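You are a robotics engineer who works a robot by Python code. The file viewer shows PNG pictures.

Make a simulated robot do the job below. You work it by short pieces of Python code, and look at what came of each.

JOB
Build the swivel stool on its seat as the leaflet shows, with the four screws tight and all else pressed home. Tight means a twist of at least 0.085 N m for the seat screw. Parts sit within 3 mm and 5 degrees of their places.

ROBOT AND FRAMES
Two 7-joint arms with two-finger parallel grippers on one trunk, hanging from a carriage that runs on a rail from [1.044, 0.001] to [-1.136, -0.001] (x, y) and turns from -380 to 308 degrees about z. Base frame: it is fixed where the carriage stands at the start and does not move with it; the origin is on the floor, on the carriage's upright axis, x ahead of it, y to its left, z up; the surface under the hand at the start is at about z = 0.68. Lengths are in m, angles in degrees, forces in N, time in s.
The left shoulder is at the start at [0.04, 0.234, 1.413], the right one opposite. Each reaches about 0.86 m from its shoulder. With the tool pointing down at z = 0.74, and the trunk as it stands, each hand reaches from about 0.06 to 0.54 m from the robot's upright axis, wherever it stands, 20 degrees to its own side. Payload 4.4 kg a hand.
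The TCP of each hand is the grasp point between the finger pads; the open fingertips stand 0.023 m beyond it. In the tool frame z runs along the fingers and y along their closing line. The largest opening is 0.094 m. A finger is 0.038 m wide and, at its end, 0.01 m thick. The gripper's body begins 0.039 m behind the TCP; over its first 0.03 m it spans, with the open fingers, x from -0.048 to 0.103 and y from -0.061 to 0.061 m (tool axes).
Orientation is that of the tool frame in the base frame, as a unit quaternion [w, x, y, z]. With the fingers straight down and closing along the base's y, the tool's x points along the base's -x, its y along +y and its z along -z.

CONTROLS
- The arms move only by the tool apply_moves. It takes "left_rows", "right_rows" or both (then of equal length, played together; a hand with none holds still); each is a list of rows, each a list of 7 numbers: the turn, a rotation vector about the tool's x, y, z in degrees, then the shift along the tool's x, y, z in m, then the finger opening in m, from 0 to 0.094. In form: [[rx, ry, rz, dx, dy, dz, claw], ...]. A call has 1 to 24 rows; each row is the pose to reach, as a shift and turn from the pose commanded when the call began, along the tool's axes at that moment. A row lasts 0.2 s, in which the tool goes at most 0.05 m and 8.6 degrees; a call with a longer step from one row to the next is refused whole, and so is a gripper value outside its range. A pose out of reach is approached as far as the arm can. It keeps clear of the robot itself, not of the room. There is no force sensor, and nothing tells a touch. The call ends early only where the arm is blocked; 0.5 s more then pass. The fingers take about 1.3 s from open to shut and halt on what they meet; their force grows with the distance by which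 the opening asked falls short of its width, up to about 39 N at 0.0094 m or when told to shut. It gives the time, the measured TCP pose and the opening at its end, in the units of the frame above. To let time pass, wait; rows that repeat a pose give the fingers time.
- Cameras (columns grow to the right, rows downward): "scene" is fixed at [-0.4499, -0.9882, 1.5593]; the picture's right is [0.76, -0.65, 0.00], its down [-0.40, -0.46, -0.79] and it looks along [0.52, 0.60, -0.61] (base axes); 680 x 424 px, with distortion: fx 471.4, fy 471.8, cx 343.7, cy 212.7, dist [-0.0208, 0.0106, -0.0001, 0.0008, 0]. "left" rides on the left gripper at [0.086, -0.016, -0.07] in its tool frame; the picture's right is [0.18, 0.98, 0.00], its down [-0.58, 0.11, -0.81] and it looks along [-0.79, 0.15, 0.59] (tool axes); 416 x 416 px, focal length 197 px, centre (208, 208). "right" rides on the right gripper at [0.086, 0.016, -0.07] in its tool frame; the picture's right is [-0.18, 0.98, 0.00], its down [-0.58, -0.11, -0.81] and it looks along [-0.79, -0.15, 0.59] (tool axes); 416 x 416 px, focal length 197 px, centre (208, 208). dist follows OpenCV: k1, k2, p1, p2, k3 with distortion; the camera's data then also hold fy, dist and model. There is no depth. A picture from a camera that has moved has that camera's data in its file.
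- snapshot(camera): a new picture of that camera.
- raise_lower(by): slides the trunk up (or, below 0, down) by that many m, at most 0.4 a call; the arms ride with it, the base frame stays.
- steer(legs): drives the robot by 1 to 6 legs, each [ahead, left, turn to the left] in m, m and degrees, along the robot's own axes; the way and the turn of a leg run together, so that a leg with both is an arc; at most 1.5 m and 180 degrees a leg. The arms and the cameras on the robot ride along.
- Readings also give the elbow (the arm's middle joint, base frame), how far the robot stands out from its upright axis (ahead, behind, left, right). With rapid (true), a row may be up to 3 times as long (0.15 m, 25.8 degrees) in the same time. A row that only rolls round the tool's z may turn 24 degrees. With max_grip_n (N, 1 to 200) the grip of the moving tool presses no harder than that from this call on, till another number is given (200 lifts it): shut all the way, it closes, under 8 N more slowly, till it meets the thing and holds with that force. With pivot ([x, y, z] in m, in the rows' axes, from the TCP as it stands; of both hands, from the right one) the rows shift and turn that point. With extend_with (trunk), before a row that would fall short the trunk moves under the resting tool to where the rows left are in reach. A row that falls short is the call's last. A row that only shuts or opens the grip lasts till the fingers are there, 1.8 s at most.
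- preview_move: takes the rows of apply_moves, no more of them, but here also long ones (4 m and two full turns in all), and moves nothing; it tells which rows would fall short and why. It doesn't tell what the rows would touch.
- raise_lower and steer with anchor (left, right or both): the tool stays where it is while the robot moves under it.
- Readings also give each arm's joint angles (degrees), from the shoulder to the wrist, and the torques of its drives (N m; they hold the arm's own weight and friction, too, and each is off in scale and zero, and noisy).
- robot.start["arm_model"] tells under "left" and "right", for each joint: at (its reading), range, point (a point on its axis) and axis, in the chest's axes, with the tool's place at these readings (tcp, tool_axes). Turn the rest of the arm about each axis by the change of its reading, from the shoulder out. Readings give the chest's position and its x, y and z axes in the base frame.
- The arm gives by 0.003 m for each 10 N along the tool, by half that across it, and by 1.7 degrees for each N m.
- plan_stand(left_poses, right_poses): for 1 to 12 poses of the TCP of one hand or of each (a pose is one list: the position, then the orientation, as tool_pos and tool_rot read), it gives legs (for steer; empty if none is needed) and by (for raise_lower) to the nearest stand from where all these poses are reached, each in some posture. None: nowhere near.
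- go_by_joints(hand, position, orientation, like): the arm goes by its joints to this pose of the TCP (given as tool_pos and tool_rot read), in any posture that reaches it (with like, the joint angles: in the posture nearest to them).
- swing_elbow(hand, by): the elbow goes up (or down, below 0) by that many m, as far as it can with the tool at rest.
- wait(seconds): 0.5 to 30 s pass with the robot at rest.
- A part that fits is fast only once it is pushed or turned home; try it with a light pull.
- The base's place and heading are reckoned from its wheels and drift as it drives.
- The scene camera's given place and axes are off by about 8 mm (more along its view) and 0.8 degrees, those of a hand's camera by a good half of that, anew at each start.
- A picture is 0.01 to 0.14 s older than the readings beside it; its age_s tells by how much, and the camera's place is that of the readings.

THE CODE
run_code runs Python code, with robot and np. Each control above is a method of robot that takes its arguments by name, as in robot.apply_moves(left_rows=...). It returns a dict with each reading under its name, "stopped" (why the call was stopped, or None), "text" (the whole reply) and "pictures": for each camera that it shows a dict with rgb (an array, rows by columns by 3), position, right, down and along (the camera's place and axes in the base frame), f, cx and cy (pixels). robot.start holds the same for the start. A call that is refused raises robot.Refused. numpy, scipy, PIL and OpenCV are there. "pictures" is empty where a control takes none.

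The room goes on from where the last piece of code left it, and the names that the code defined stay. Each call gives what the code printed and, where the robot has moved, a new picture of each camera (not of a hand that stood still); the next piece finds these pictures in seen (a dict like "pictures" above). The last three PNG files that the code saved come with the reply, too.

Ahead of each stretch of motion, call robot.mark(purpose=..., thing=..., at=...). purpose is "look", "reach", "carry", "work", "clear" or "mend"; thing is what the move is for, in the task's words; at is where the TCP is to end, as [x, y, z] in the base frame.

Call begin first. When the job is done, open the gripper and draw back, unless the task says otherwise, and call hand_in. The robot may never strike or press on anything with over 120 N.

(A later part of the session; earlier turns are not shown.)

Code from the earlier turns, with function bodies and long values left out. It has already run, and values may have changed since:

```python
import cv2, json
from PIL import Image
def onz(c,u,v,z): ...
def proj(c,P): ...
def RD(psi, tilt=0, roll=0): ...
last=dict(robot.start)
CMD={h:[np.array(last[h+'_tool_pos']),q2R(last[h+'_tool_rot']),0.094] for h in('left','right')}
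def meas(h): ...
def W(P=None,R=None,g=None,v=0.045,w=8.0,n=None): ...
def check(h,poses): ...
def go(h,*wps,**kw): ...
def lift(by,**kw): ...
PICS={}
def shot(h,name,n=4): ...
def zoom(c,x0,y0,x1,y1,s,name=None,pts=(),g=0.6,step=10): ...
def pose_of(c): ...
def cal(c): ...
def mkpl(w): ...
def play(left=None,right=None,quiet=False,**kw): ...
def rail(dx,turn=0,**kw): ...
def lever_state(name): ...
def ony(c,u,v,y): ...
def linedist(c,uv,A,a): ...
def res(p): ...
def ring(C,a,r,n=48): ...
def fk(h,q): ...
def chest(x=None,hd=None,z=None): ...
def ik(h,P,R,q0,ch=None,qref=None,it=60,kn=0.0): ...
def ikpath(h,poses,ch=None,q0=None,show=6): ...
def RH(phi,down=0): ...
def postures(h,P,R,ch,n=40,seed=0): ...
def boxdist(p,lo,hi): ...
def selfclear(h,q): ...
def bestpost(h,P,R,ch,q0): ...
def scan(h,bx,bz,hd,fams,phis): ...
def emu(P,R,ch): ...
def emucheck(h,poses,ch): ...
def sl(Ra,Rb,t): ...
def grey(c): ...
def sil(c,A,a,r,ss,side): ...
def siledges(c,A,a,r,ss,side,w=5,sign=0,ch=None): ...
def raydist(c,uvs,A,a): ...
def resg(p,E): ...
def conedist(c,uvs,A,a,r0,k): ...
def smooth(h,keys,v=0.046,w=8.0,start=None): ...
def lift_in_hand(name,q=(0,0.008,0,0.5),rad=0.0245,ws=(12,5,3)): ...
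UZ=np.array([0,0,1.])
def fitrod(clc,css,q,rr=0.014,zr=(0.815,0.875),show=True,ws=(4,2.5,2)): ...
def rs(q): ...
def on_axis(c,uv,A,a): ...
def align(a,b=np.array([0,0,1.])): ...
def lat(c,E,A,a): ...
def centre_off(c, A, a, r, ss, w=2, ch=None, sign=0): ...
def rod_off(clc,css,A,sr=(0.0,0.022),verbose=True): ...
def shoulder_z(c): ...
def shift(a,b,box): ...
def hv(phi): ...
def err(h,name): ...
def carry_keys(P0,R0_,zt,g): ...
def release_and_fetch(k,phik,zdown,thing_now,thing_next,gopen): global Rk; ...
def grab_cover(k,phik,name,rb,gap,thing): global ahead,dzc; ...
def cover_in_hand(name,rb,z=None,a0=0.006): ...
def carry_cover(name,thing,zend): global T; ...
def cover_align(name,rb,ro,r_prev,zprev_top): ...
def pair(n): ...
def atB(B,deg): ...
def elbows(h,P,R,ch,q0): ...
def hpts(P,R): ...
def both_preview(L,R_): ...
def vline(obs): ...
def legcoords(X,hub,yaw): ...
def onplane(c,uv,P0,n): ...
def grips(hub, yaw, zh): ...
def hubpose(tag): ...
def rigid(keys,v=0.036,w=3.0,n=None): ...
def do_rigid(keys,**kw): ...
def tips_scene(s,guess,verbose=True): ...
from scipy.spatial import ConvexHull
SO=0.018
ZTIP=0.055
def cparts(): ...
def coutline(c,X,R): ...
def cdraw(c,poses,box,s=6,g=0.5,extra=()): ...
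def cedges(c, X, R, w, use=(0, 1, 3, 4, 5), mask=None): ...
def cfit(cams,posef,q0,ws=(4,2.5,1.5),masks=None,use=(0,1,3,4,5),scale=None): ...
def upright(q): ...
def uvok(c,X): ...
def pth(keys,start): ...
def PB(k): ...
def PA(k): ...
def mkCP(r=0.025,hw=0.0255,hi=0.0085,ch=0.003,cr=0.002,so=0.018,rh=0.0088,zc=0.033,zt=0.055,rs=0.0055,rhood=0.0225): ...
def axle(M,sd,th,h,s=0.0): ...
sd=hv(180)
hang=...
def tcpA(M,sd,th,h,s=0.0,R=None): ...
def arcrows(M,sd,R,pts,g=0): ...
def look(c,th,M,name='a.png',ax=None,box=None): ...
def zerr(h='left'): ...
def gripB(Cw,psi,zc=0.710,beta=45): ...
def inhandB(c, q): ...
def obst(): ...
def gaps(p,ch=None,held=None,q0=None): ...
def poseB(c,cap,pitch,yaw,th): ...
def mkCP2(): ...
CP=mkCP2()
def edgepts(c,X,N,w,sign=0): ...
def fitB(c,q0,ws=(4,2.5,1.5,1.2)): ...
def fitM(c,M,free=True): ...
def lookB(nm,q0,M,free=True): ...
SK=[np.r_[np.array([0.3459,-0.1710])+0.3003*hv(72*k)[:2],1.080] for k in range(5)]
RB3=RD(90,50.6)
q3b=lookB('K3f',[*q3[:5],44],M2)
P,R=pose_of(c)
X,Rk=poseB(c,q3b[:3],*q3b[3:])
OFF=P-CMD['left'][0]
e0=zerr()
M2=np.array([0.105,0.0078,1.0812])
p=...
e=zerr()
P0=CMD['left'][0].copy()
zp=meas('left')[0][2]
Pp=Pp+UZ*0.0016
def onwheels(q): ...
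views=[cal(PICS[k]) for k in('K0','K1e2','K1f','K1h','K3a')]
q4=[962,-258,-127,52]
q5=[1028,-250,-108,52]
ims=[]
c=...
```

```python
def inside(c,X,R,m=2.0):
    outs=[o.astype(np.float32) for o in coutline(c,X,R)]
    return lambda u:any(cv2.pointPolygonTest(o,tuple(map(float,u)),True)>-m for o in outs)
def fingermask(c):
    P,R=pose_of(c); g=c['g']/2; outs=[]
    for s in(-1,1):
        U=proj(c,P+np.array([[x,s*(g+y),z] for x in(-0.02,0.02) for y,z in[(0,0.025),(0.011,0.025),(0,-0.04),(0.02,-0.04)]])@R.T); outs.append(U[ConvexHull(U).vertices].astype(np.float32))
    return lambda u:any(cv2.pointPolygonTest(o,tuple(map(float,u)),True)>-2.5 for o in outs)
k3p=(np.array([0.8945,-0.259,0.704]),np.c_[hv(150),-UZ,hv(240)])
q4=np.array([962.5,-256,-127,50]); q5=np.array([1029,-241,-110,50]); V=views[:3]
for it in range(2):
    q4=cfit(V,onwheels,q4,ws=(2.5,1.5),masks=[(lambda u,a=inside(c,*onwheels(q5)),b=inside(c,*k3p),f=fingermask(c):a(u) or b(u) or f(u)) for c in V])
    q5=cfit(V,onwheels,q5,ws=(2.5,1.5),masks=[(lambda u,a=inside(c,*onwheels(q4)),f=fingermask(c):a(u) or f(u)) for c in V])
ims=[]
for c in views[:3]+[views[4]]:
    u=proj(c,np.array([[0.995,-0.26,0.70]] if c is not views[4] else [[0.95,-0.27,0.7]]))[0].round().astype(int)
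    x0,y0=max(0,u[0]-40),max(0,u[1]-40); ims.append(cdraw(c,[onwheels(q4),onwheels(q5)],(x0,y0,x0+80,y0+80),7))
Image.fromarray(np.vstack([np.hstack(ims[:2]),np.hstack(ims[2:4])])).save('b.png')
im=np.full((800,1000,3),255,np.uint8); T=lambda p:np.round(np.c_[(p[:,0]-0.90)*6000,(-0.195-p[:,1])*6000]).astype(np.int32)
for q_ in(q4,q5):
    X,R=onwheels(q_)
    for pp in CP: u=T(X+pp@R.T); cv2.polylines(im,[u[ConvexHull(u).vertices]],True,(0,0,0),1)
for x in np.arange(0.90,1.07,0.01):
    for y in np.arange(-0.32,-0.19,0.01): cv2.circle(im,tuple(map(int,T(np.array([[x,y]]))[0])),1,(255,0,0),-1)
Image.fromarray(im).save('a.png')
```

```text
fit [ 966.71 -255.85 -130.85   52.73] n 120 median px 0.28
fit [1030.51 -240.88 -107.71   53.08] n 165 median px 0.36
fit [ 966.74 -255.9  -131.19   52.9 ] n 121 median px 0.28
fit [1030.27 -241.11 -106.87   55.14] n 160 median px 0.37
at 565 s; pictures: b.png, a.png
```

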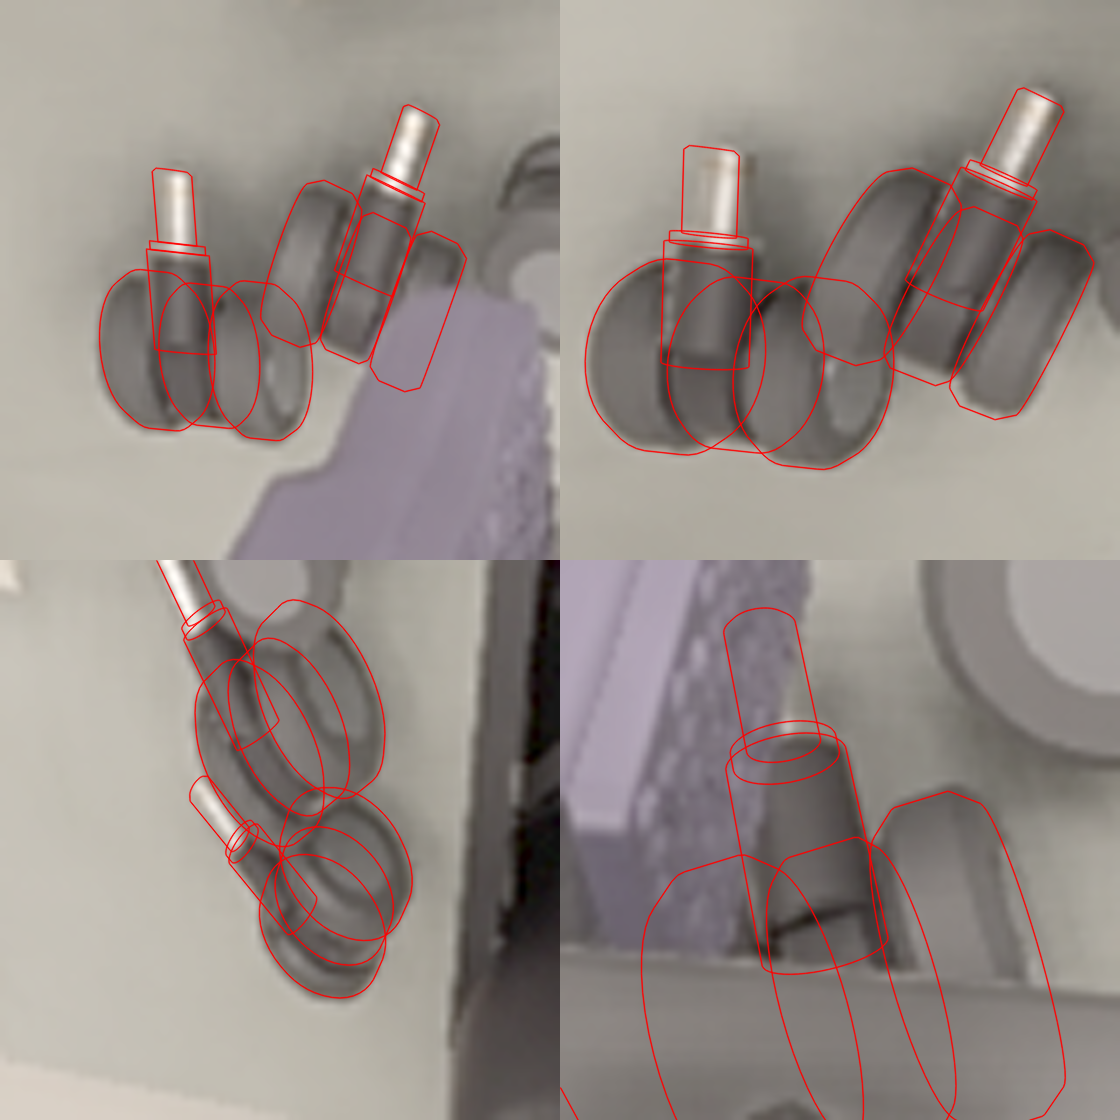

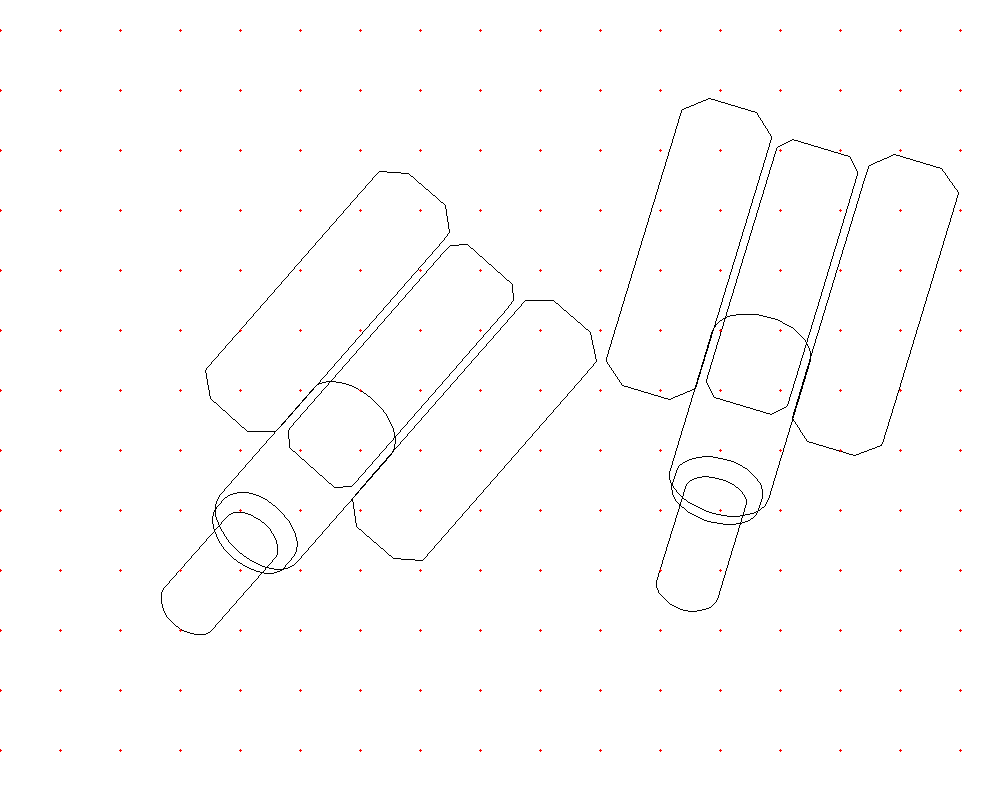

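```python
Pn=np.array([Pp[0],Pp[1],1.1165]); Pr=Pn-RB3[:,2]*0.055+UZ*0.02; x0=last['chest position'][0]; dx=0.533-x0
o=ikpath('left',[(Pr,RB3,0.066)],show=0)
gd=[int(gaps([(Pr+[dx*s,0,0],RB3,0)],chest(x=x0+dx*s),None,o[-1][0])[0][0]) for s in np.linspace(0,1,13)]; print('drive',gd)
p=smooth('left',[(Pr,RB3,0.066)],v=0.03,start=(Pn,RB3,0.066)); t=check('left',p); print(t)
if min(gd)>20 and t.startswith('every'):
    robot.mark(purpose='clear',thing='caster 3',at=list(map(float,Pr)))
    play(left=[(Pn,RB3,0.066)],quiet=True); print(last['left_gripper_width'])
    if last['left_gripper_width']>0.06:
        play(left=p); shot('left','K3k',4)
        robot.mark(purpose='reach',thing='caster 4',at=[0.963,-0.26,0.712])
        rail(dx); CMD['left'][2]=0.066
```

```text
drive [56, 42, 39, 47, 65, 50, 36, 34, 33, 39, 54, 73, 71]
every row is in reach
0.0661
left t 566.8 P [ 0.1241 -0.072   1.172 ] err mm [ 1.7 -1.5  0.6] rot err [-0.04 -0.11 -0.14] g 0.0661
   q [52.4, -0.5, -120.5, 103.7, 97.6, -64.8, -87.5] tau [12.32, -5.31, 8.23, 3.98, 0.9, 0.08, -0.14] elbow [0.4235, -0.2913, 1.3759]
K3k cam-derived TCP - cmd [ 1.6 -1.   2.2] [-0.12 -0.16 -0.13]
t: 569.3
left_tool_pos: [0.4856, -0.0714, 1.171]
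left_tool_rot: [0.303, -0.638, 0.64, 0.301]
left_gripper_width: 0.0661
left_joint angles: [52.3, -0.5, -120.5, 103.5, 97.6, -64.8, -87.6]
left_joint torques: [12.28, -4.9, 8.44, 4.58, 0.75, 0.09, 0.03]
left_elbow: [0.7812, -0.289, 1.3765]
right_tool_pos: [-0.1193, -0.1241, 1.1674]
right_tool_rot: [0.001, 0.501, 0.865, -0.002]
right_gripper_width: 0.0659
right_joint angles: [21.4, 101.0, -110.0, 96.7, -23.6, 3.8, 89.0]
right_joint torques: [-1.14, 18.69, 0.0, -1.7, 0.02, -0.09, -0.05]
right_elbow: [-0.0675, -0.1088, 1.6519]
trunk travel left (down, up): [-0.753, 0.017]
robot x, y, heading: [0.5307, 0.0008, -81.0]
stands out: [0.41, 0.094, 0.302, 0.714]
chest position: [0.5297, 0.0004, 1.6158]
chest axes: [[0.156, -0.9878, 0.0001], [0.9878, 0.156, 0.0001], [-0.0001, 0.0001, 1.0]]
at 569 s; pictures: scene, right, left
```

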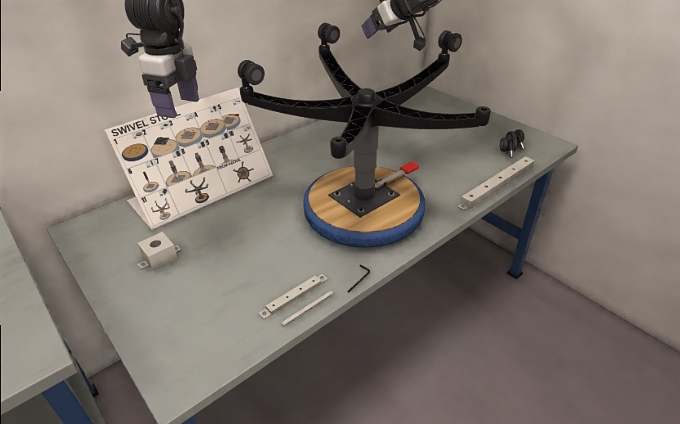

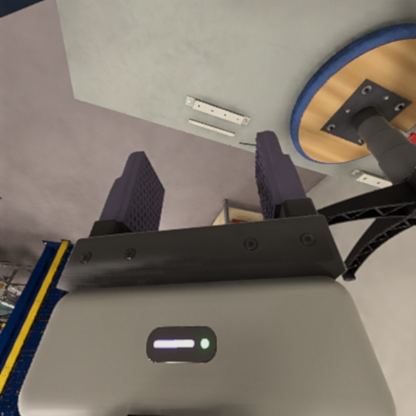

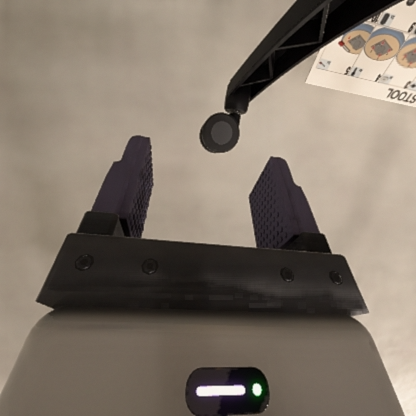

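```python
def gripA(q,fw=0.005,z=0.7135):
    R=RD(q[2]+360,0); return np.array([q[0]/1000,q[1]/1000,z])+hv(q[2])*fw,R
Pg,Rg=gripA(q4); Pg=Pg+[-0.003,-0.004,0]
for dz in(0.15,0.18):
    keys=[(np.array([0.56,-0.17,1.225]),RD(112,38),0.066),(np.array([0.74,-0.30,1.215]),RD(150,22),0.066),(np.array([0.90,-0.30,1.10]),RD(195,8),0.066),(Pg+UZ*(0.065+dz),Rg,0.066)]
    p2=smooth('left',keys,w=8.3); t=check('left',p2+[(Pg+UZ*dz,Rg,0.066)]); print(len(p2),t); g_,o=gaps(p2); print(g_); o=ikpath('left',p2+[(Pg+UZ*dz,Rg,0.066)],show=6)
```

```text
19 every row is in reach
[ 93  85  68  52  50  64  78  94 106 116 127 141 157 173 180 190 198 208 220]
0 P [ 0.505 -0.103  1.194] q [  57.    5. -119.  110.   95.  -62.  -81.] err 0.000 elbow [ 0.82 -0.31  1.4 ] wrist [ 0.52 -0.22  1.31]
4 P [ 0.615 -0.225  1.224] q [  69.   28. -116.  120.   87.  -55.  -67.] err 0.000 elbow [ 0.97 -0.29  1.48] wrist [ 0.66 -0.3   1.36]
8 P [ 0.752 -0.3    1.213] q [  73.   48. -117.  119.   78.  -50.  -56.] err 0.000 elbow [ 1.06 -0.21  1.53] wrist [ 0.8  -0.33  1.36]
11 P [ 0.842 -0.3    1.164] q [  69.   57. -118.  114.   68.  -45.  -40.] err 0.000 elbow [ 1.1  -0.16  1.52] wrist [ 0.88 -0.31  1.32]
15 P [ 0.926 -0.294  1.052] q [  55.   55. -115.   94.   57.  -37.  -14.] err 0.000 elbow [ 1.08 -0.14  1.47] wrist [ 0.94 -0.29  1.21]
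19 P [ 0.96  -0.264  0.864] q [  34.   32. -112.   43.   83.  -21.  -23.] err 0.000 elbow [ 0.97 -0.15  1.33] wrist [ 0.96 -0.26  1.03]
19 every row is in reach
[ 93  85  68  53  50  63  77  93 105 115 126 139 155 172 179 188 198 204 214]
0 P [ 0.505 -0.103  1.194] q [  57.    5. -119.  110.   95.  -62.  -81.] err 0.000 elbow [ 0.82 -0.31  1.4 ] wrist [ 0.52 -0.22  1.31]
4 P [ 0.614 -0.223  1.224] q [  69.   28. -116.  120.   87.  -55.  -67.] err 0.000 elbow [ 0.96 -0.29  1.48] wrist [ 0.66 -0.3   1.36]
8 P [ 0.75  -0.3    1.213] q [  73.   48. -116.  119.   79.  -50.  -56.] err 0.000 elbow [ 1.06 -0.22  1.52] wrist [ 0.8  -0.33  1.36]
11 P [ 0.839 -0.3    1.165] q [  69.   57. -118.  114.   68.  -45.  -41.] err 0.000 elbow [ 1.09 -0.16  1.52] wrist [ 0.88 -0.31  1.32]
15 P [ 0.923 -0.295  1.062] q [  56.   56. -115.   96.   57.  -38.  -14.] err 0.000 elbow [ 1.09 -0.14  1.47] wrist [ 0.94 -0.29  1.22]
19 P [ 0.96  -0.264  0.894] q [  37.   38. -113.   56.   69.  -23.   -8.] err 0.000 elbow [ 1.   -0.15  1.36] wrist [ 0.96 -0.26  1.06]
at 569 s; pictures: scene
```

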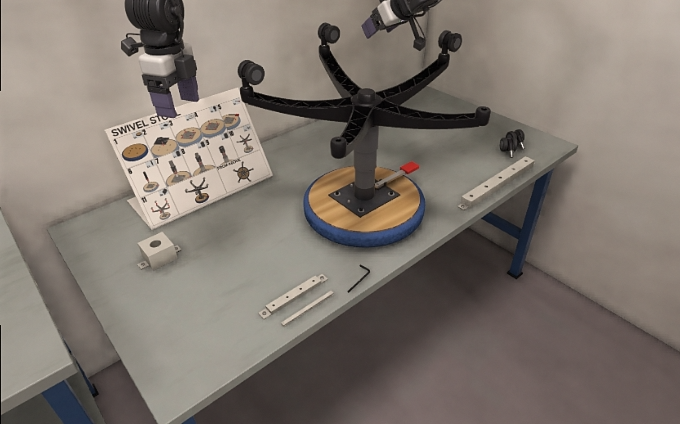

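```python
dz=0.16; keys[-1]=(Pg+UZ*(0.065+dz),Rg,0.066); p2=smooth('left',keys,w=8.3); t=check('left',p2); print(t)
if t.startswith('every'):
    robot.mark(purpose='reach',thing='caster 4',at=list(map(float,Pg)))
    if play(left=p2):
        cp=cal(shot('left','K4pre',4))
        lift(-dz); CMD['left'][2]=0.066
        c=cal(shot('left','K4a',6))
        Image.fromarray(cdraw(c,[onwheels(q4),onwheels(q5)],(110,10,340,240),4)).save('a.png')
```

```text
every row is in reach
left t 574.2 P [ 0.9603 -0.2653  0.9382] err mm [-0.1 -1.6 -0.3] rot err [ 0.15 -0.06 -0.14] g 0.0661
   q [40.3, 45.3, -110.1, 70.3, 58.7, -29.8, 0.1] tau [13.45, 7.77, 5.74, -0.01, 0.07, 0.08, -0.08] elbow [1.0395, -0.1388, 1.3931]
K4pre cam-derived TCP - cmd [ 1.8 -0.4  0.9] [ 0.28 -0.21 -0.12]
t: 576.7
left_tool_pos: [0.9598, -0.2641, 0.7793]
left_tool_rot: [-0.001, 0.911, 0.412, 0.001]
left_gripper_width: 0.0661
left_joint angles: [40.5, 45.3, -110.5, 70.5, 58.5, -29.7, 0.6]
left_joint torques: [12.58, 7.35, 5.64, 0.43, 0.16, 0.16, -0.06]
left_elbow: [1.0393, -0.139, 1.2356]
right_tool_pos: [-0.1158, -0.1234, 1.0079]
right_tool_rot: [0.001, 0.501, 0.865, -0.002]
right_gripper_width: 0.0659
right_joint angles: [21.2, 101.1, -109.9, 96.8, -23.0, 3.8, 88.4]
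right_joint torques: [-0.81, 18.33, -0.37, -1.96, 0.08, -0.15, -0.07]
right_elbow: [-0.0697, -0.1103, 1.4952]
trunk travel left (down, up): [-0.593, 0.177]
robot x, y, heading: [0.5331, -0.0022, -80.9]
stands out: [0.387, 0.094, 0.556, 0.714]
chest position: [0.5307, 0.0006, 1.4555]
chest axes: [[0.156, -0.9878, 0.0001], [0.9878, 0.156, 0.0], [0.0, 0.0001, 1.0]]
K4a cam-derived TCP - cmd [ 0.2 -0.1  1.8] [-0.07 -0.03  0.04]
at 577 s; pictures: scene, right, left, a.png
```

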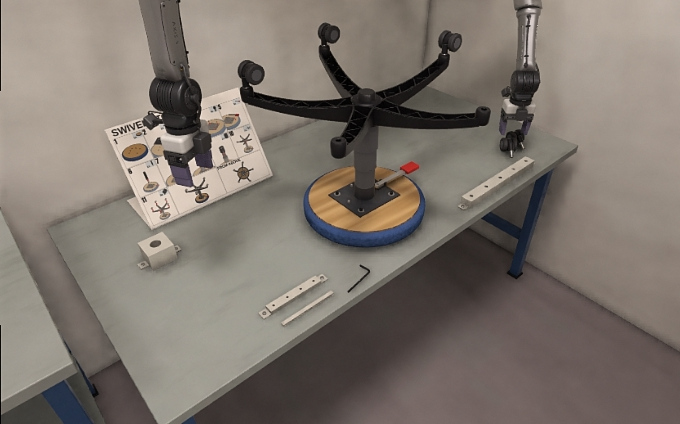

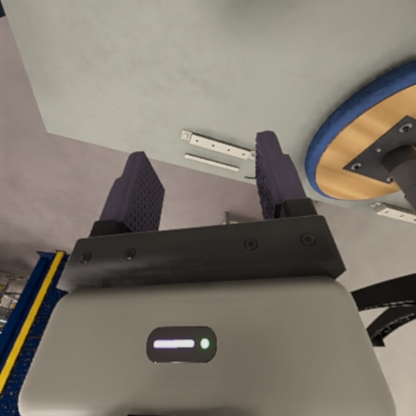

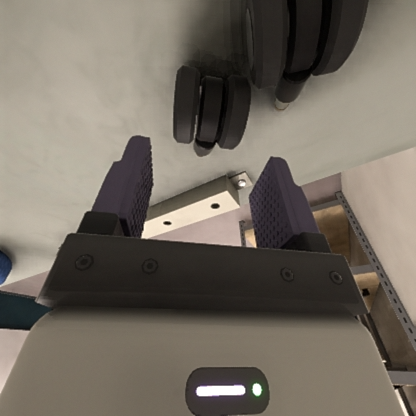

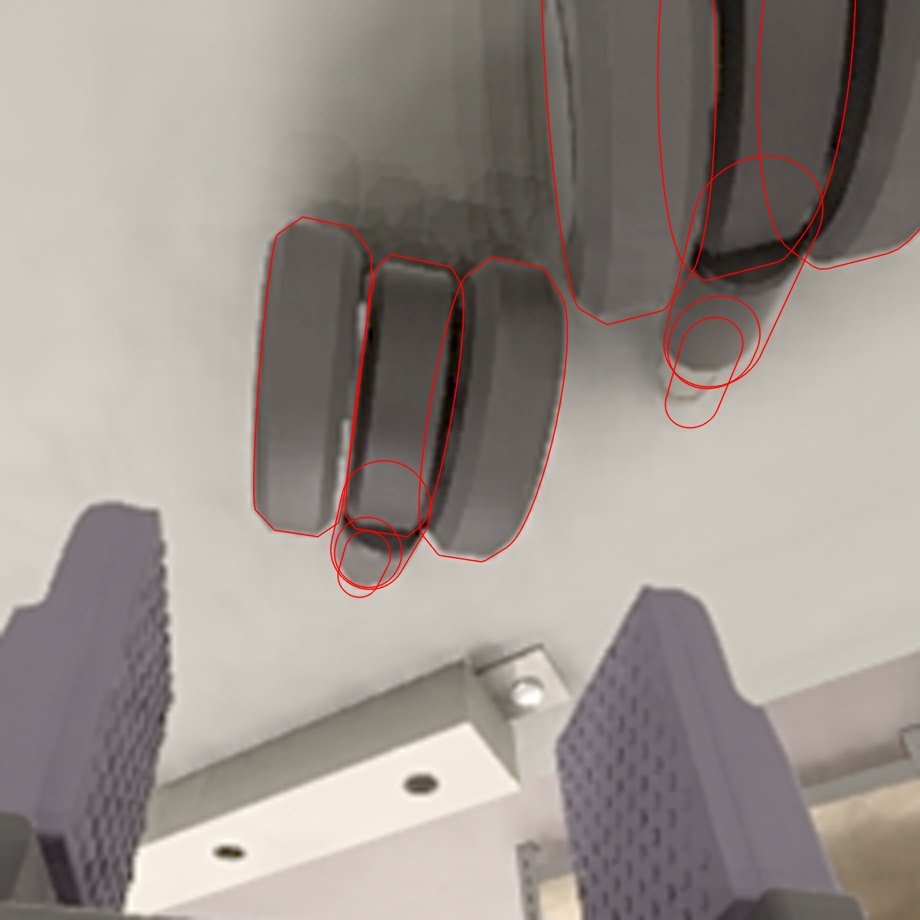

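```python
q4n=cfit([c],lambda q:onwheels([*q,52.5]),q4[:3],ws=(2.5,1.5),use=(0,1),masks=[inside(c,*onwheels(q5))])
q5n=cfit([c],lambda q:onwheels([*q,52.5]),q5[:3],ws=(2.5,1.5),use=(0,1),masks=[inside(c,*onwheels(q4))])
OFF=pose_of(c)[0]-CMD['left'][0]; Pg,Rg=gripA([*q4n,0],0.0055); Pg=Pg-OFF; print(Pg,OFF)
X5,R5=onwheels([*q5n,52.5]); L=((X5+np.vstack(CP[:2])@R5.T)-Pg-OFF)@Rg; L=L[np.abs(L[:,1])<0.05]; print('K5 nearest tool-x',L[:,0].min())
p=smooth('left',[(Pg+UZ*0.03,Rg,0.062),(Pg,Rg,0.061)],v=0.018); print(len(p),check('left',p))
if L[:,0].min()>0.0235:
    play(left=p); c=cal(shot('left','K4b',6)); P,R=pose_of(c)
    qq=cfit([c],lambda q:onwheels([*q,52.5]),q4n,ws=(3,1.5),use=(0,1),masks=[(lambda u,a=inside(c,*onwheels([*q5n,52.5])),f=fingermask(c):a(u) or f(u) or u[1]>232)]); at=(onwheels([*qq,52.5])[0]-P)@R*1000; print('in tool',at,P)
    if abs(at[1])<3 and 2<at[0]<10:
        go('left',W(g=0.0,n=1)); c2=cal(shot('left','K4c',6))
        Image.fromarray(np.hstack([zoom(c,130,60,330,250,4),zoom(c2,130,60,330,250,4)])).save('a.png')
```

```text
fit [ 966.62 -255.52 -129.78] n 89 median px 0.11
fit [1030.72 -240.39 -107.99] n 58 median px 0.18
[ 0.96323261 -0.25872024  0.71409289] [-0.00012914 -0.00103089 -0.00059289]
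K5 nearest tool-x 0.027432110093080282
4 every row is in reach
left t 578.0 P [ 0.9647 -0.2592  0.7151] err mm [ 1.5 -0.5  1. ] rot err [-0.26  0.01  0.09] g 0.0622
   q [33.5, 35.2, -109.0, 49.0, 74.5, -22.0, -15.5] tau [13.04, 7.98, 4.26, -0.66, 0.01, 0.12, -0.04] elbow [0.9862, -0.1414, 1.1826]
K4b cam-derived TCP - cmd [ 0.8 -0.6  1.1] [-0.15 -0.14  0.03]
fit [ 967.31 -255.22 -129.69] n 51 median px 0.2
in tool [ 5.76370595 -1.01419841  9.5604961 ] [ 0.9643965  -0.2602562   0.71408277]
left t 579.4 P [ 0.9643 -0.2594  0.7151] err mm [ 1.1 -0.7  1. ] rot err [-0.36 -0.04 -0.01] g 0.0487
   q [33.5, 35.2, -109.0, 49.0, 74.4, -22.0, -15.5] tau [12.69, 8.02, 4.64, -0.83, 0.05, 0.1, -0.04] elbow [0.9862, -0.1414, 1.1826]
K4c cam-derived TCP - cmd [ 0.4 -0.8  1. ] [-0.16 -0.12 -0.02]
at 579 s; pictures: scene, left, a.png
```

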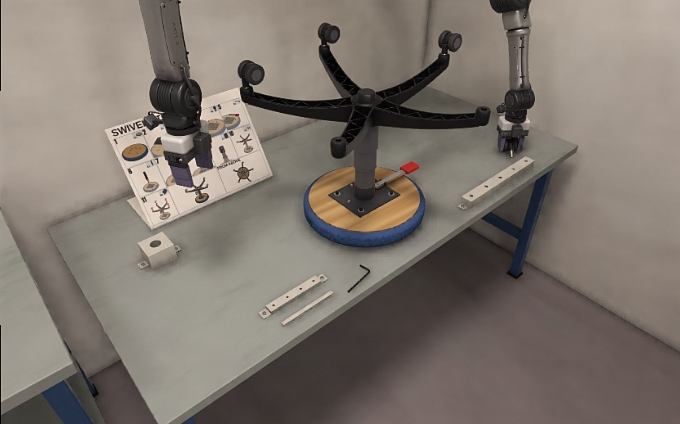

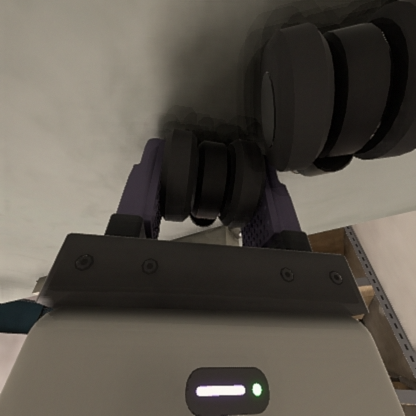

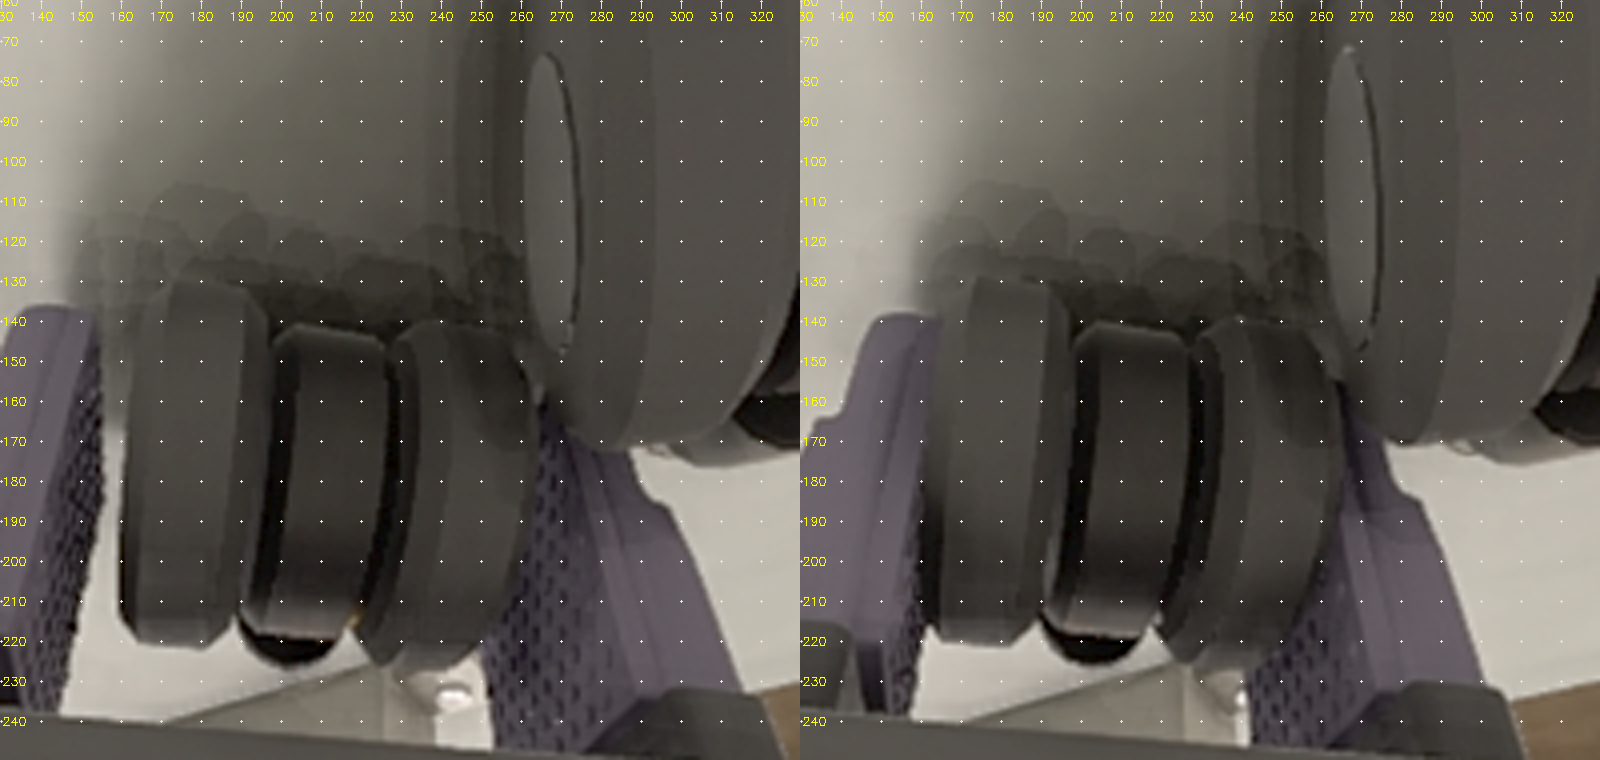

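```python
AX=np.array([0.0055,0,0.0097]); RA=RD(180,32); Ph=axle(SK[4],sd,42,0.03)-RA@AX; print(Ph)
P_=CMD['left'][0]
keys=[(P_+UZ*0.07,CMD['left'][1],0),(np.array([0.92,-0.33,0.93]),RD(217,8),0),(np.array([0.76,-0.44,1.12]),RD(200,18),0),(np.array([0.58,-0.458,1.185]),RD(187,27),0),(Ph,RA,0)]
p=smooth('left',[keys[0]],v=0.024)+smooth('left',keys[1:],v=0.046,start=keys[0])
t=check('left',p+[(axle(SK[4],sd,42,0)-RA@AX,RA,0),(axle(SK[4],sd,0,-0.03)-RA@AX,RA,0)]); print(len(p),t); g_,o=gaps(p,held=AX); print(g_); o=ikpath('left',p,show=5)
def hangR(P,R,th,ax):
    X,Rk=hang(P,R@np.diag([-1,-1,1.]),th,np.array(ax)*[-1,-1,1]); return X,Rk
if t.startswith('every') and g_.min()>12:
    robot.mark(purpose='carry',thing='caster 4',at=list(map(float,Ph)))
    if play(left=p):
        c=cal(shot('left','K4d',6)); P,R=pose_of(c)
        Image.fromarray(cdraw(c,[hangR(P,R,42,AX)],(130,10,300,240),4,g=0.45,extra=[ring(SK[4],UZ,0.0065),ring(SK[4],UZ,0.01445)])).save('a.png')
```

```text
[ 0.41574818 -0.45660227  1.17405794]
21 every row is in reach
[237 244 246 242 234 225 214 203 196 194 191 193 193 190 191 161 123  85  50  25  19]
0 P [ 0.963 -0.259  0.737] q [  37.   39. -111.   58.   66.  -24.   -6.] err 0.000 elbow [ 1.01 -0.14  1.2 ] wrist [ 0.96 -0.26  0.9 ]
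5 P [ 0.932 -0.315  0.901] q [  54.   55. -111.   93.   58.  -38.   -4.] err 0.000 elbow [ 1.09 -0.14  1.31] wrist [ 0.95 -0.3   1.06]
10 P [ 0.824 -0.414  1.068] q [  72.   51. -105.  107.   73.  -52.  -13.] err 0.000 elbow [ 1.08 -0.2   1.37] wrist [ 0.86 -0.4   1.22]
15 P [ 0.637 -0.456  1.176] q [ 79.  32. -98. 108.  82. -56. -13.] err 0.000 elbow [ 0.99 -0.3   1.39] wrist [ 0.7  -0.44  1.32]
20 P [ 0.416 -0.457  1.174] q [ 75.   3. -95.  88.  83. -53. -15.] err 0.000 elbow [ 0.81 -0.36  1.35] wrist [ 0.5  -0.46  1.31]
left t 584.2 P [ 0.4171 -0.456   1.1749] err mm [1.4 0.6 0.8] rot err [-0.27  0.05  0.32] g 0.0487
   q [75.1, 3.0, -95.5, 89.1, 82.3, -52.4, -14.0] tau [22.07, -2.16, 12.38, 1.45, 0.26, 0.73, -0.09] elbow [0.8133, -0.3636, 1.3578]
K4d cam-derived TCP - cmd [ 0.8  0.8 -0. ] [-0.24 -0.17  0.3 ]
at 584 s; pictures: scene, left, a.png
```

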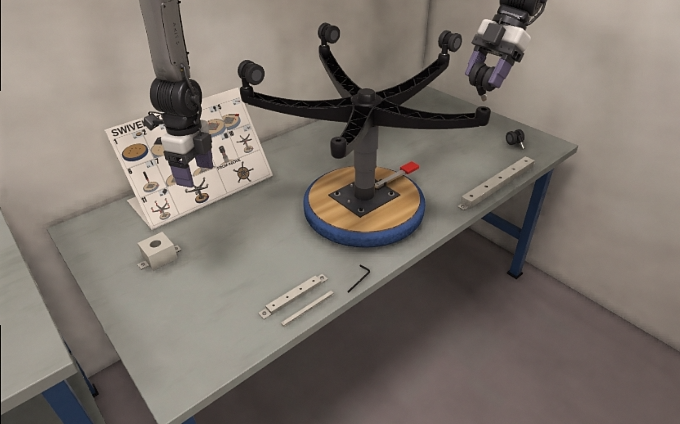

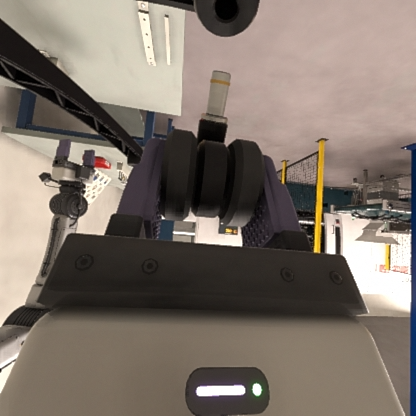

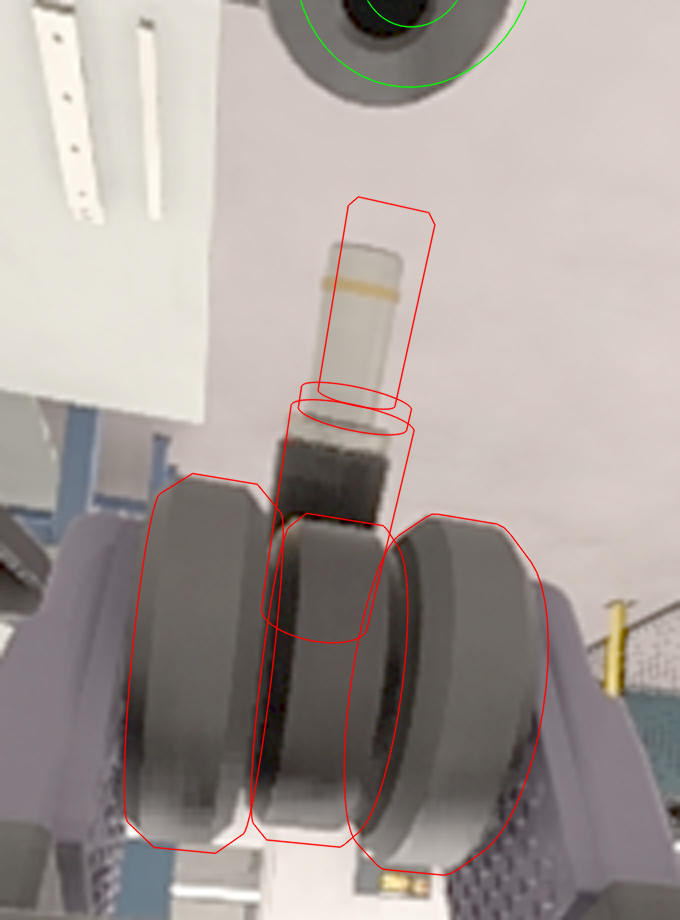

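```python
c=cal(PICS['K4d']); P,R=pose_of(c)
for th0 in(5,20,30):
    q=cfit([c],lambda q:hangR(P,R,q[3],np.array(q[:3])/1000),[5.5,0,9.7,th0],ws=(5,3,1.5,1.2),masks=[lambda u:150<u[1]<205 and(u[0]<172 or u[0]>250)])
X,Rk=hangR(P,R,q[3],q[:3]/1000); print('tip',X+Rk@[SO,0,ZTIP])
M4=onz(c,226.3,7.8,1.080); print(M4,SK[4]); 
cs=cal(shot('scene','sK4d',10)); u=proj(cs,M4[None])[0].round().astype(int)
Image.fromarray(np.hstack([cdraw(cs,[(X,Rk)],(u[0]-24,u[1]-52,u[0]+24,u[1]+14),14,extra=[ring(M4,UZ,0.0055),ring(M4,UZ,0.0145),ring(M4-UZ*0.012,UZ,0.0165)]),cdraw(cs,[],(u[0]-24,u[1]-52,u[0]+24,u[1]+14),14)])).save('b.png')
Image.fromarray(cdraw(c,[(X,Rk)],(150,0,280,235),4,g=0.45,extra=[ring(M4,UZ,0.0065),ring(M4,UZ,0.01445)])).save('a.png')
```

```text
fit [ 5.74 -0.06  8.61 18.13] n 139 median px 0.3
fit [ 5.69 -0.35  8.68 20.75] n 136 median px 0.33
fit [ 5.8  -0.9   8.61 29.14] n 146 median px 0.3
tip [ 0.42705542 -0.45591588  1.10708498]
[ 0.43550731 -0.4541584   1.08      ] [ 0.4386978  -0.45660227  1.08      ]
at 584 s; pictures: b.png, a.png
```

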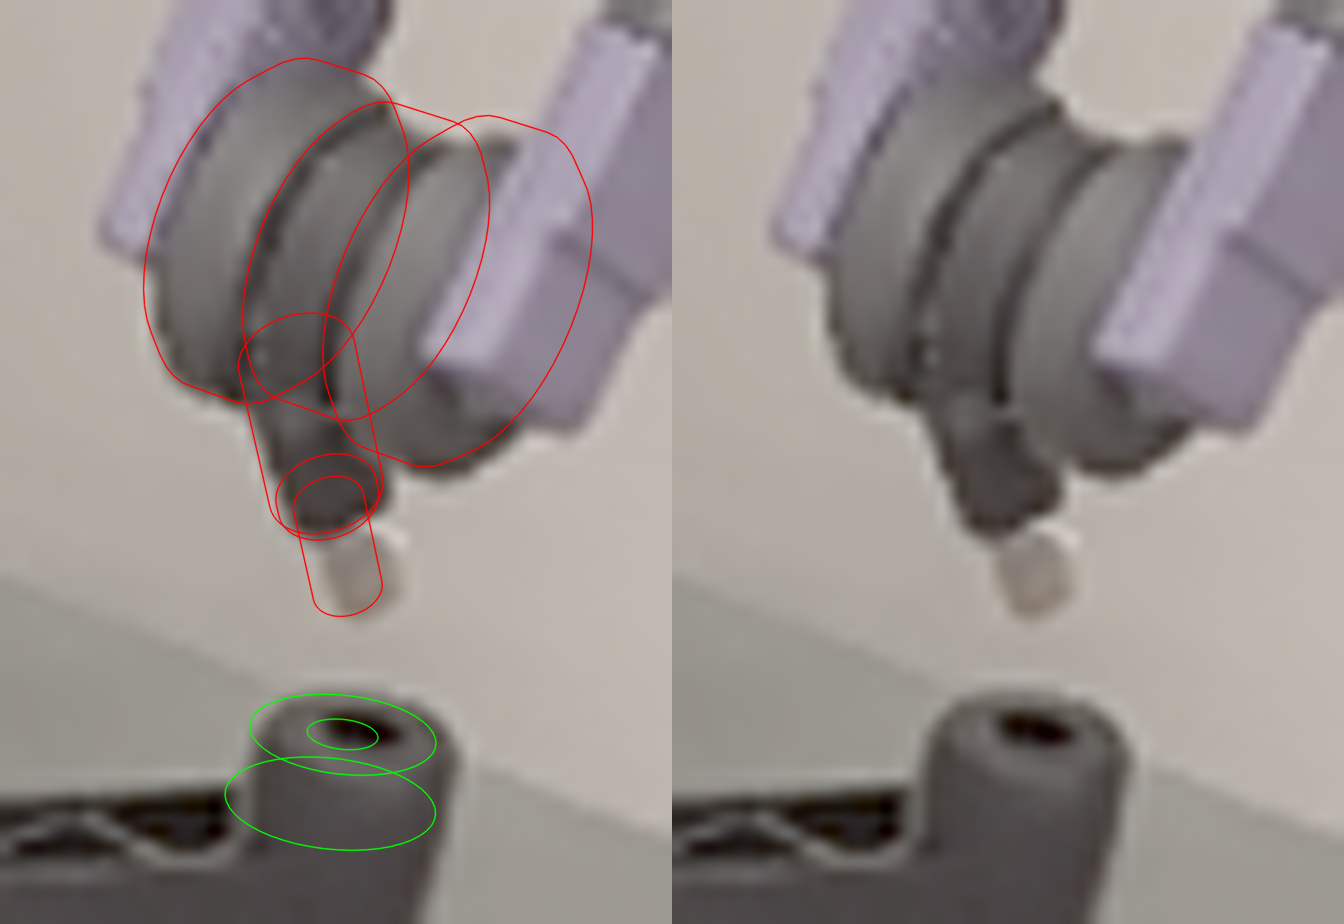

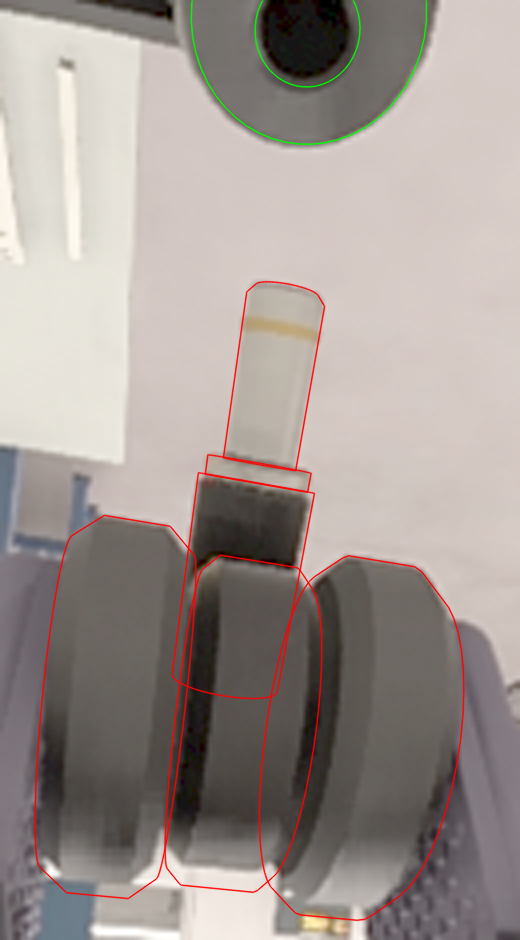

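```python
AX=np.array([0.0057,-0.0006,0.0088]); OFF=P-CMD['left'][0]; M4=onz(c,225.6,7.8,1.080)+[0.001,0,0]; print(M4,OFF*1000)
p=smooth('left',[(x[0],RA,0) for x in arcrows(M4,sd,RA,[(31,8,2)])],v=0.008); print(len(p),check('left',p))
robot.mark(purpose='carry',thing='caster 4',at=list(map(float,p[-1][0])))
play(left=p); c=cal(shot('left','K4e',8)); P,R=pose_of(c)
Mf=fitM(c,M4); Mz=fitM(c,M4,False)
X,Rk=hangR(P,R,31,AX); print('tip',X+Rk@[SO,0,ZTIP])
cs=cal(shot('scene','sK4e',12)); u=proj(cs,M4[None])[0].round().astype(int)
Image.fromarray(np.hstack([cdraw(cs,[(X,Rk)],(u[0]-20,u[1]-38,u[0]+20,u[1]+12),18,extra=[ring(Mz,UZ,0.0055),ring(Mz,UZ,0.0145),ring(Mz-UZ*0.012,UZ,0.0165)]),cdraw(cs,[],(u[0]-20,u[1]-38,u[0]+20,u[1]+12),18)])).save('b.png')
Image.fromarray(np.hstack([cdraw(c,[(X,Rk)],(185,20,265,145),8,g=0.45,extra=[ring(Mz,UZ,0.0065),ring(Mz,UZ,0.01445)]),zoom(c,185,20,265,145,8,g=0.45)])).save('a.png')
```

```text
[ 0.43642564 -0.45382055  1.08      ] [-0.09380167  0.09850901  0.20884378]
3 every row is in reach
left t 585.3 P [ 0.4272 -0.4541  1.1565] err mm [1.7 0.4 1.8] rot err [-0.27  0.05  0.32] g 0.0487
   q [73.4, 4.2, -96.4, 89.3, 81.1, -51.3, -14.9] tau [23.05, -2.25, 12.08, 1.07, 0.25, 0.59, -0.09] elbow [0.8203, -0.356, 1.3445]
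K4e cam-derived TCP - cmd [-0.4  0.1  1.3] [-0.17 -0.12  0.25]
mouth [ 0.4336 -0.4545  1.0798] n 26 res 0.2
mouth [ 0.4339 -0.4544  1.08  ] n 26 res 0.28
tip [ 0.43843244 -0.45440751  1.08906373]
at 585 s; pictures: scene, left, b.png, a.png
```

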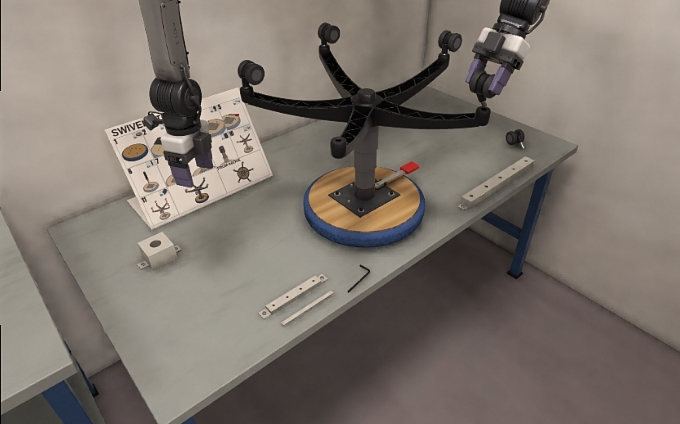

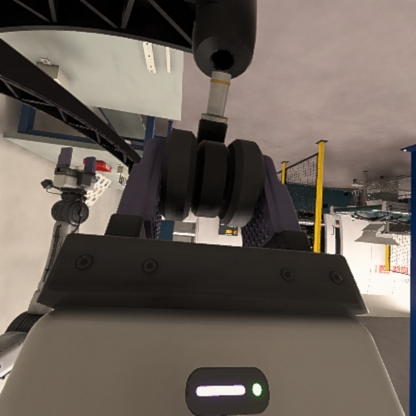

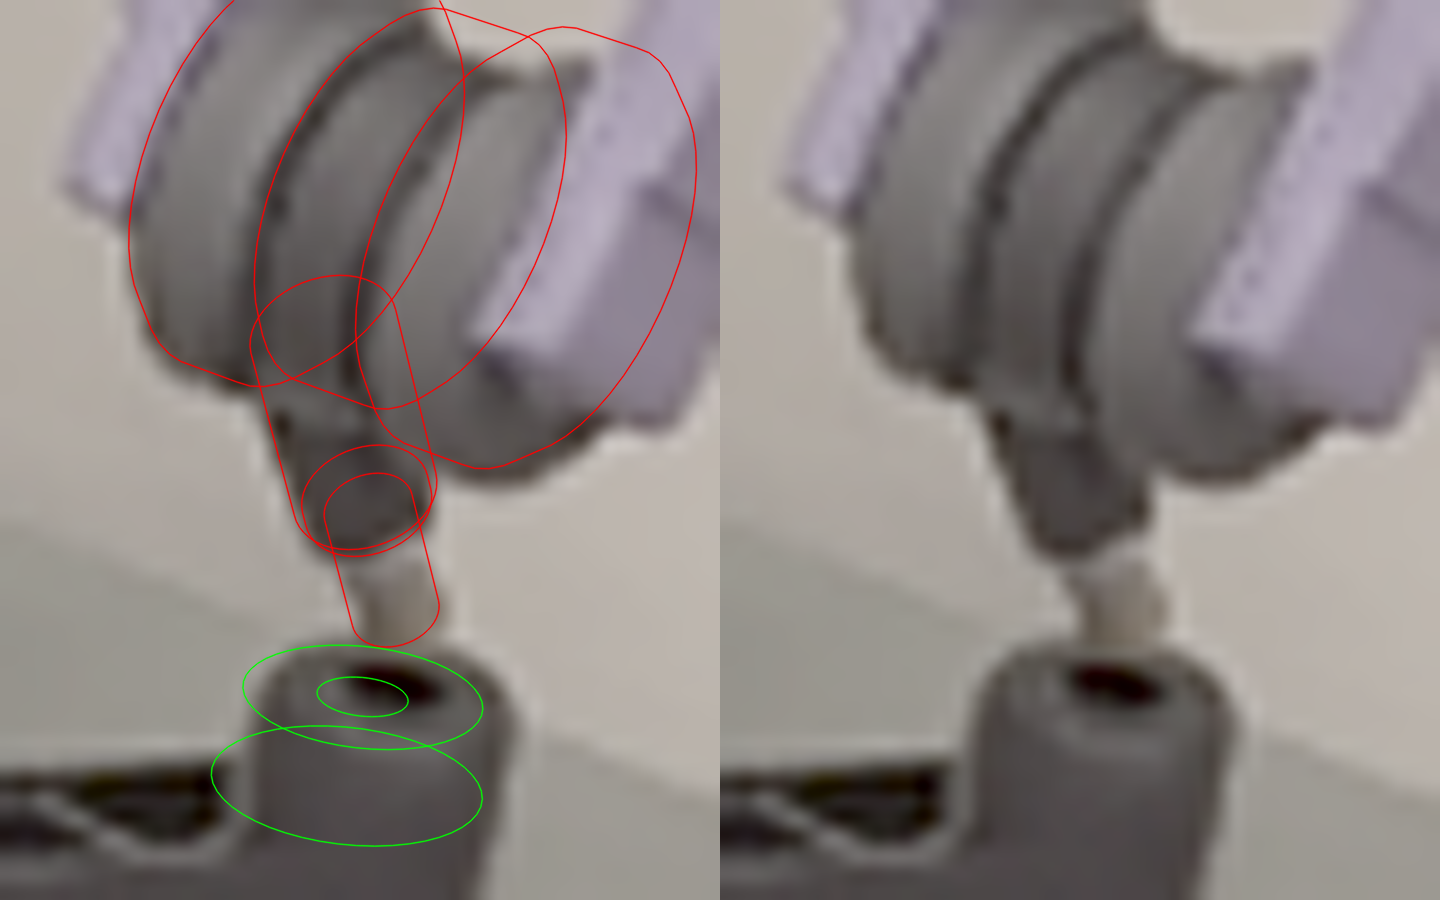

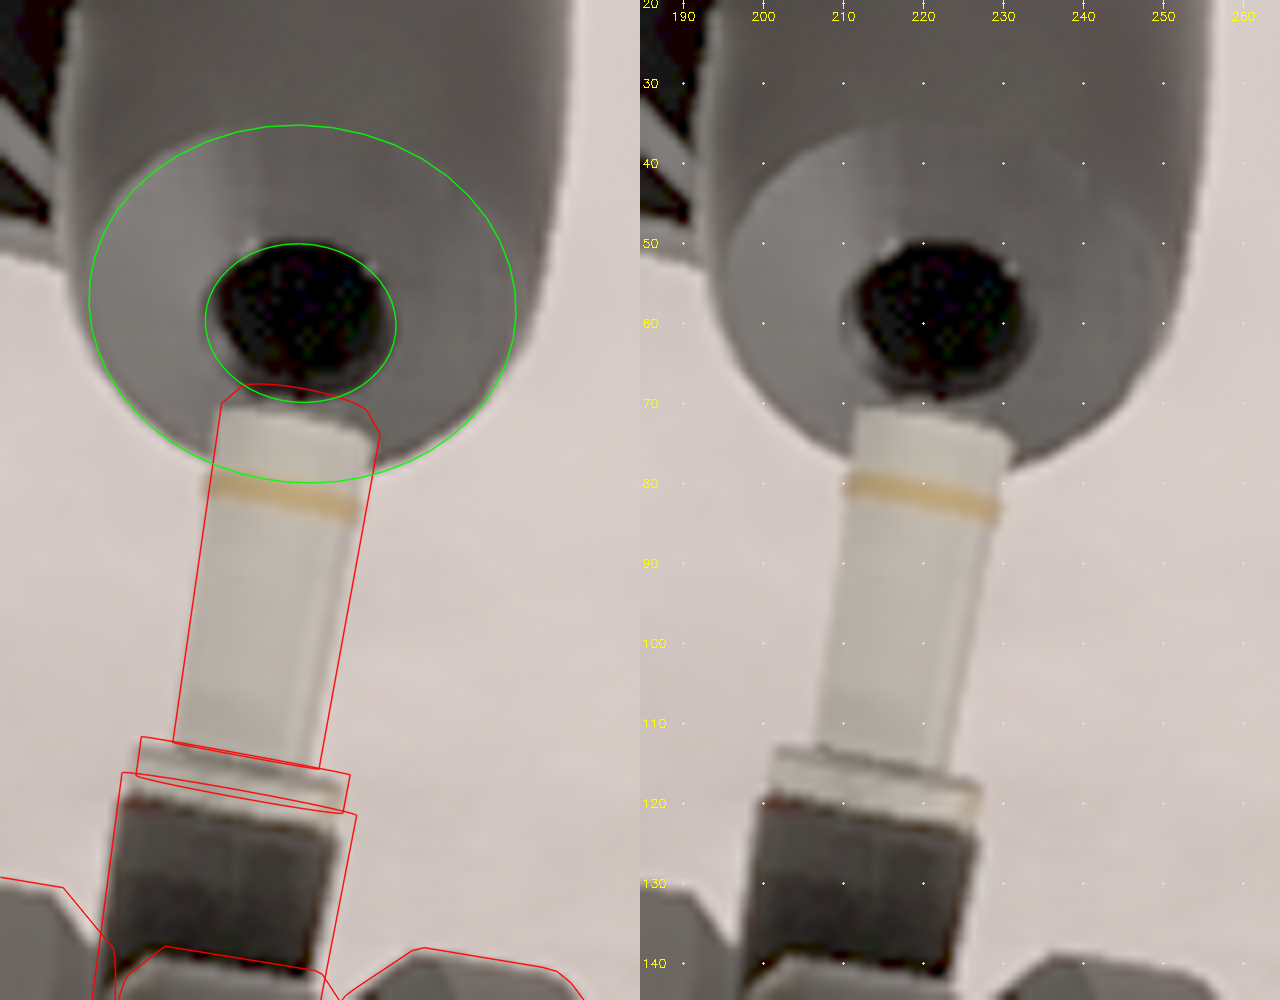

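```python
OFF=P-CMD['left'][0]; M4=np.array([0.4355,-0.4546,1.0812]); AX=np.array([0.0057,-0.0009,0.0088])
p=arcrows(M4,sd,RA,[(29.5,4,1.6),(30.5,1.3,1.7),(34,0.2,1.6),(38,-0.8,1.6),(40,-1.6,1.8)]); print(((p[0][0]-CMD['left'][0])*1000).round(1),check('left',p))
robot.mark(purpose='carry',thing='caster 4',at=list(map(float,p[-1][0])))
play(left=p)
def lookR(nm,th,M):
    c=cal(shot('left',nm,8)); P,R=pose_of(c); X,Rk=hangR(P,R,th,AX); Mf=fitM(c,M); print('tip-M',((X+Rk@[SO,0,ZTIP]-M)*1000).round(1))
    u=proj(c,M[None])[0].round().astype(int); y0=max(0,u[1]-30); box=(u[0]-38,y0,u[0]+38,y0+95)
    Image.fromarray(np.hstack([cdraw(c,[(X,Rk)],box,10,g=0.45,extra=[ring(M,UZ,0.0065),ring(M,UZ,0.01445)]),zoom(c,*box,10,g=0.45,step=5)])).save('a.png')
    cs=cal(shot('scene','s'+nm,10)); u=proj(cs,M[None])[0].round().astype(int); box=(u[0]-20,u[1]-38,u[0]+24,u[1]+12)
    Image.fromarray(np.hstack([cdraw(cs,[(X,Rk)],box,15,extra=[ring(M,UZ,0.0055),ring(M,UZ,0.0145)]),cdraw(cs,[],box,15)])).save('b.png'); return c
c=lookR('K4f',40,M4)
```

```text
[ 0.1 -0.8 -3.5] every row is in reach
left t 586.6 P [ 0.4177 -0.4554  1.1435] err mm [ 2.1 -0.1  1. ] rot err [-0.13 -0.06  0.39] g 0.0487
   q [72.2, 2.6, -96.7, 86.8, 80.6, -50.7, -15.6] tau [21.6, -2.51, 11.68, 1.25, 0.08, 0.72, -0.01] elbow [0.81, -0.3567, 1.3392]
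K4f cam-derived TCP - cmd [-0.4  0.8  0.6] [-0.17 -0.14  0.24]
mouth [ 0.4348 -0.454   1.0794] n 26 res 0.19
tip-M [ 2.  -0.3 -2.4]
at 587 s; pictures: scene, left, a.png, b.png
```

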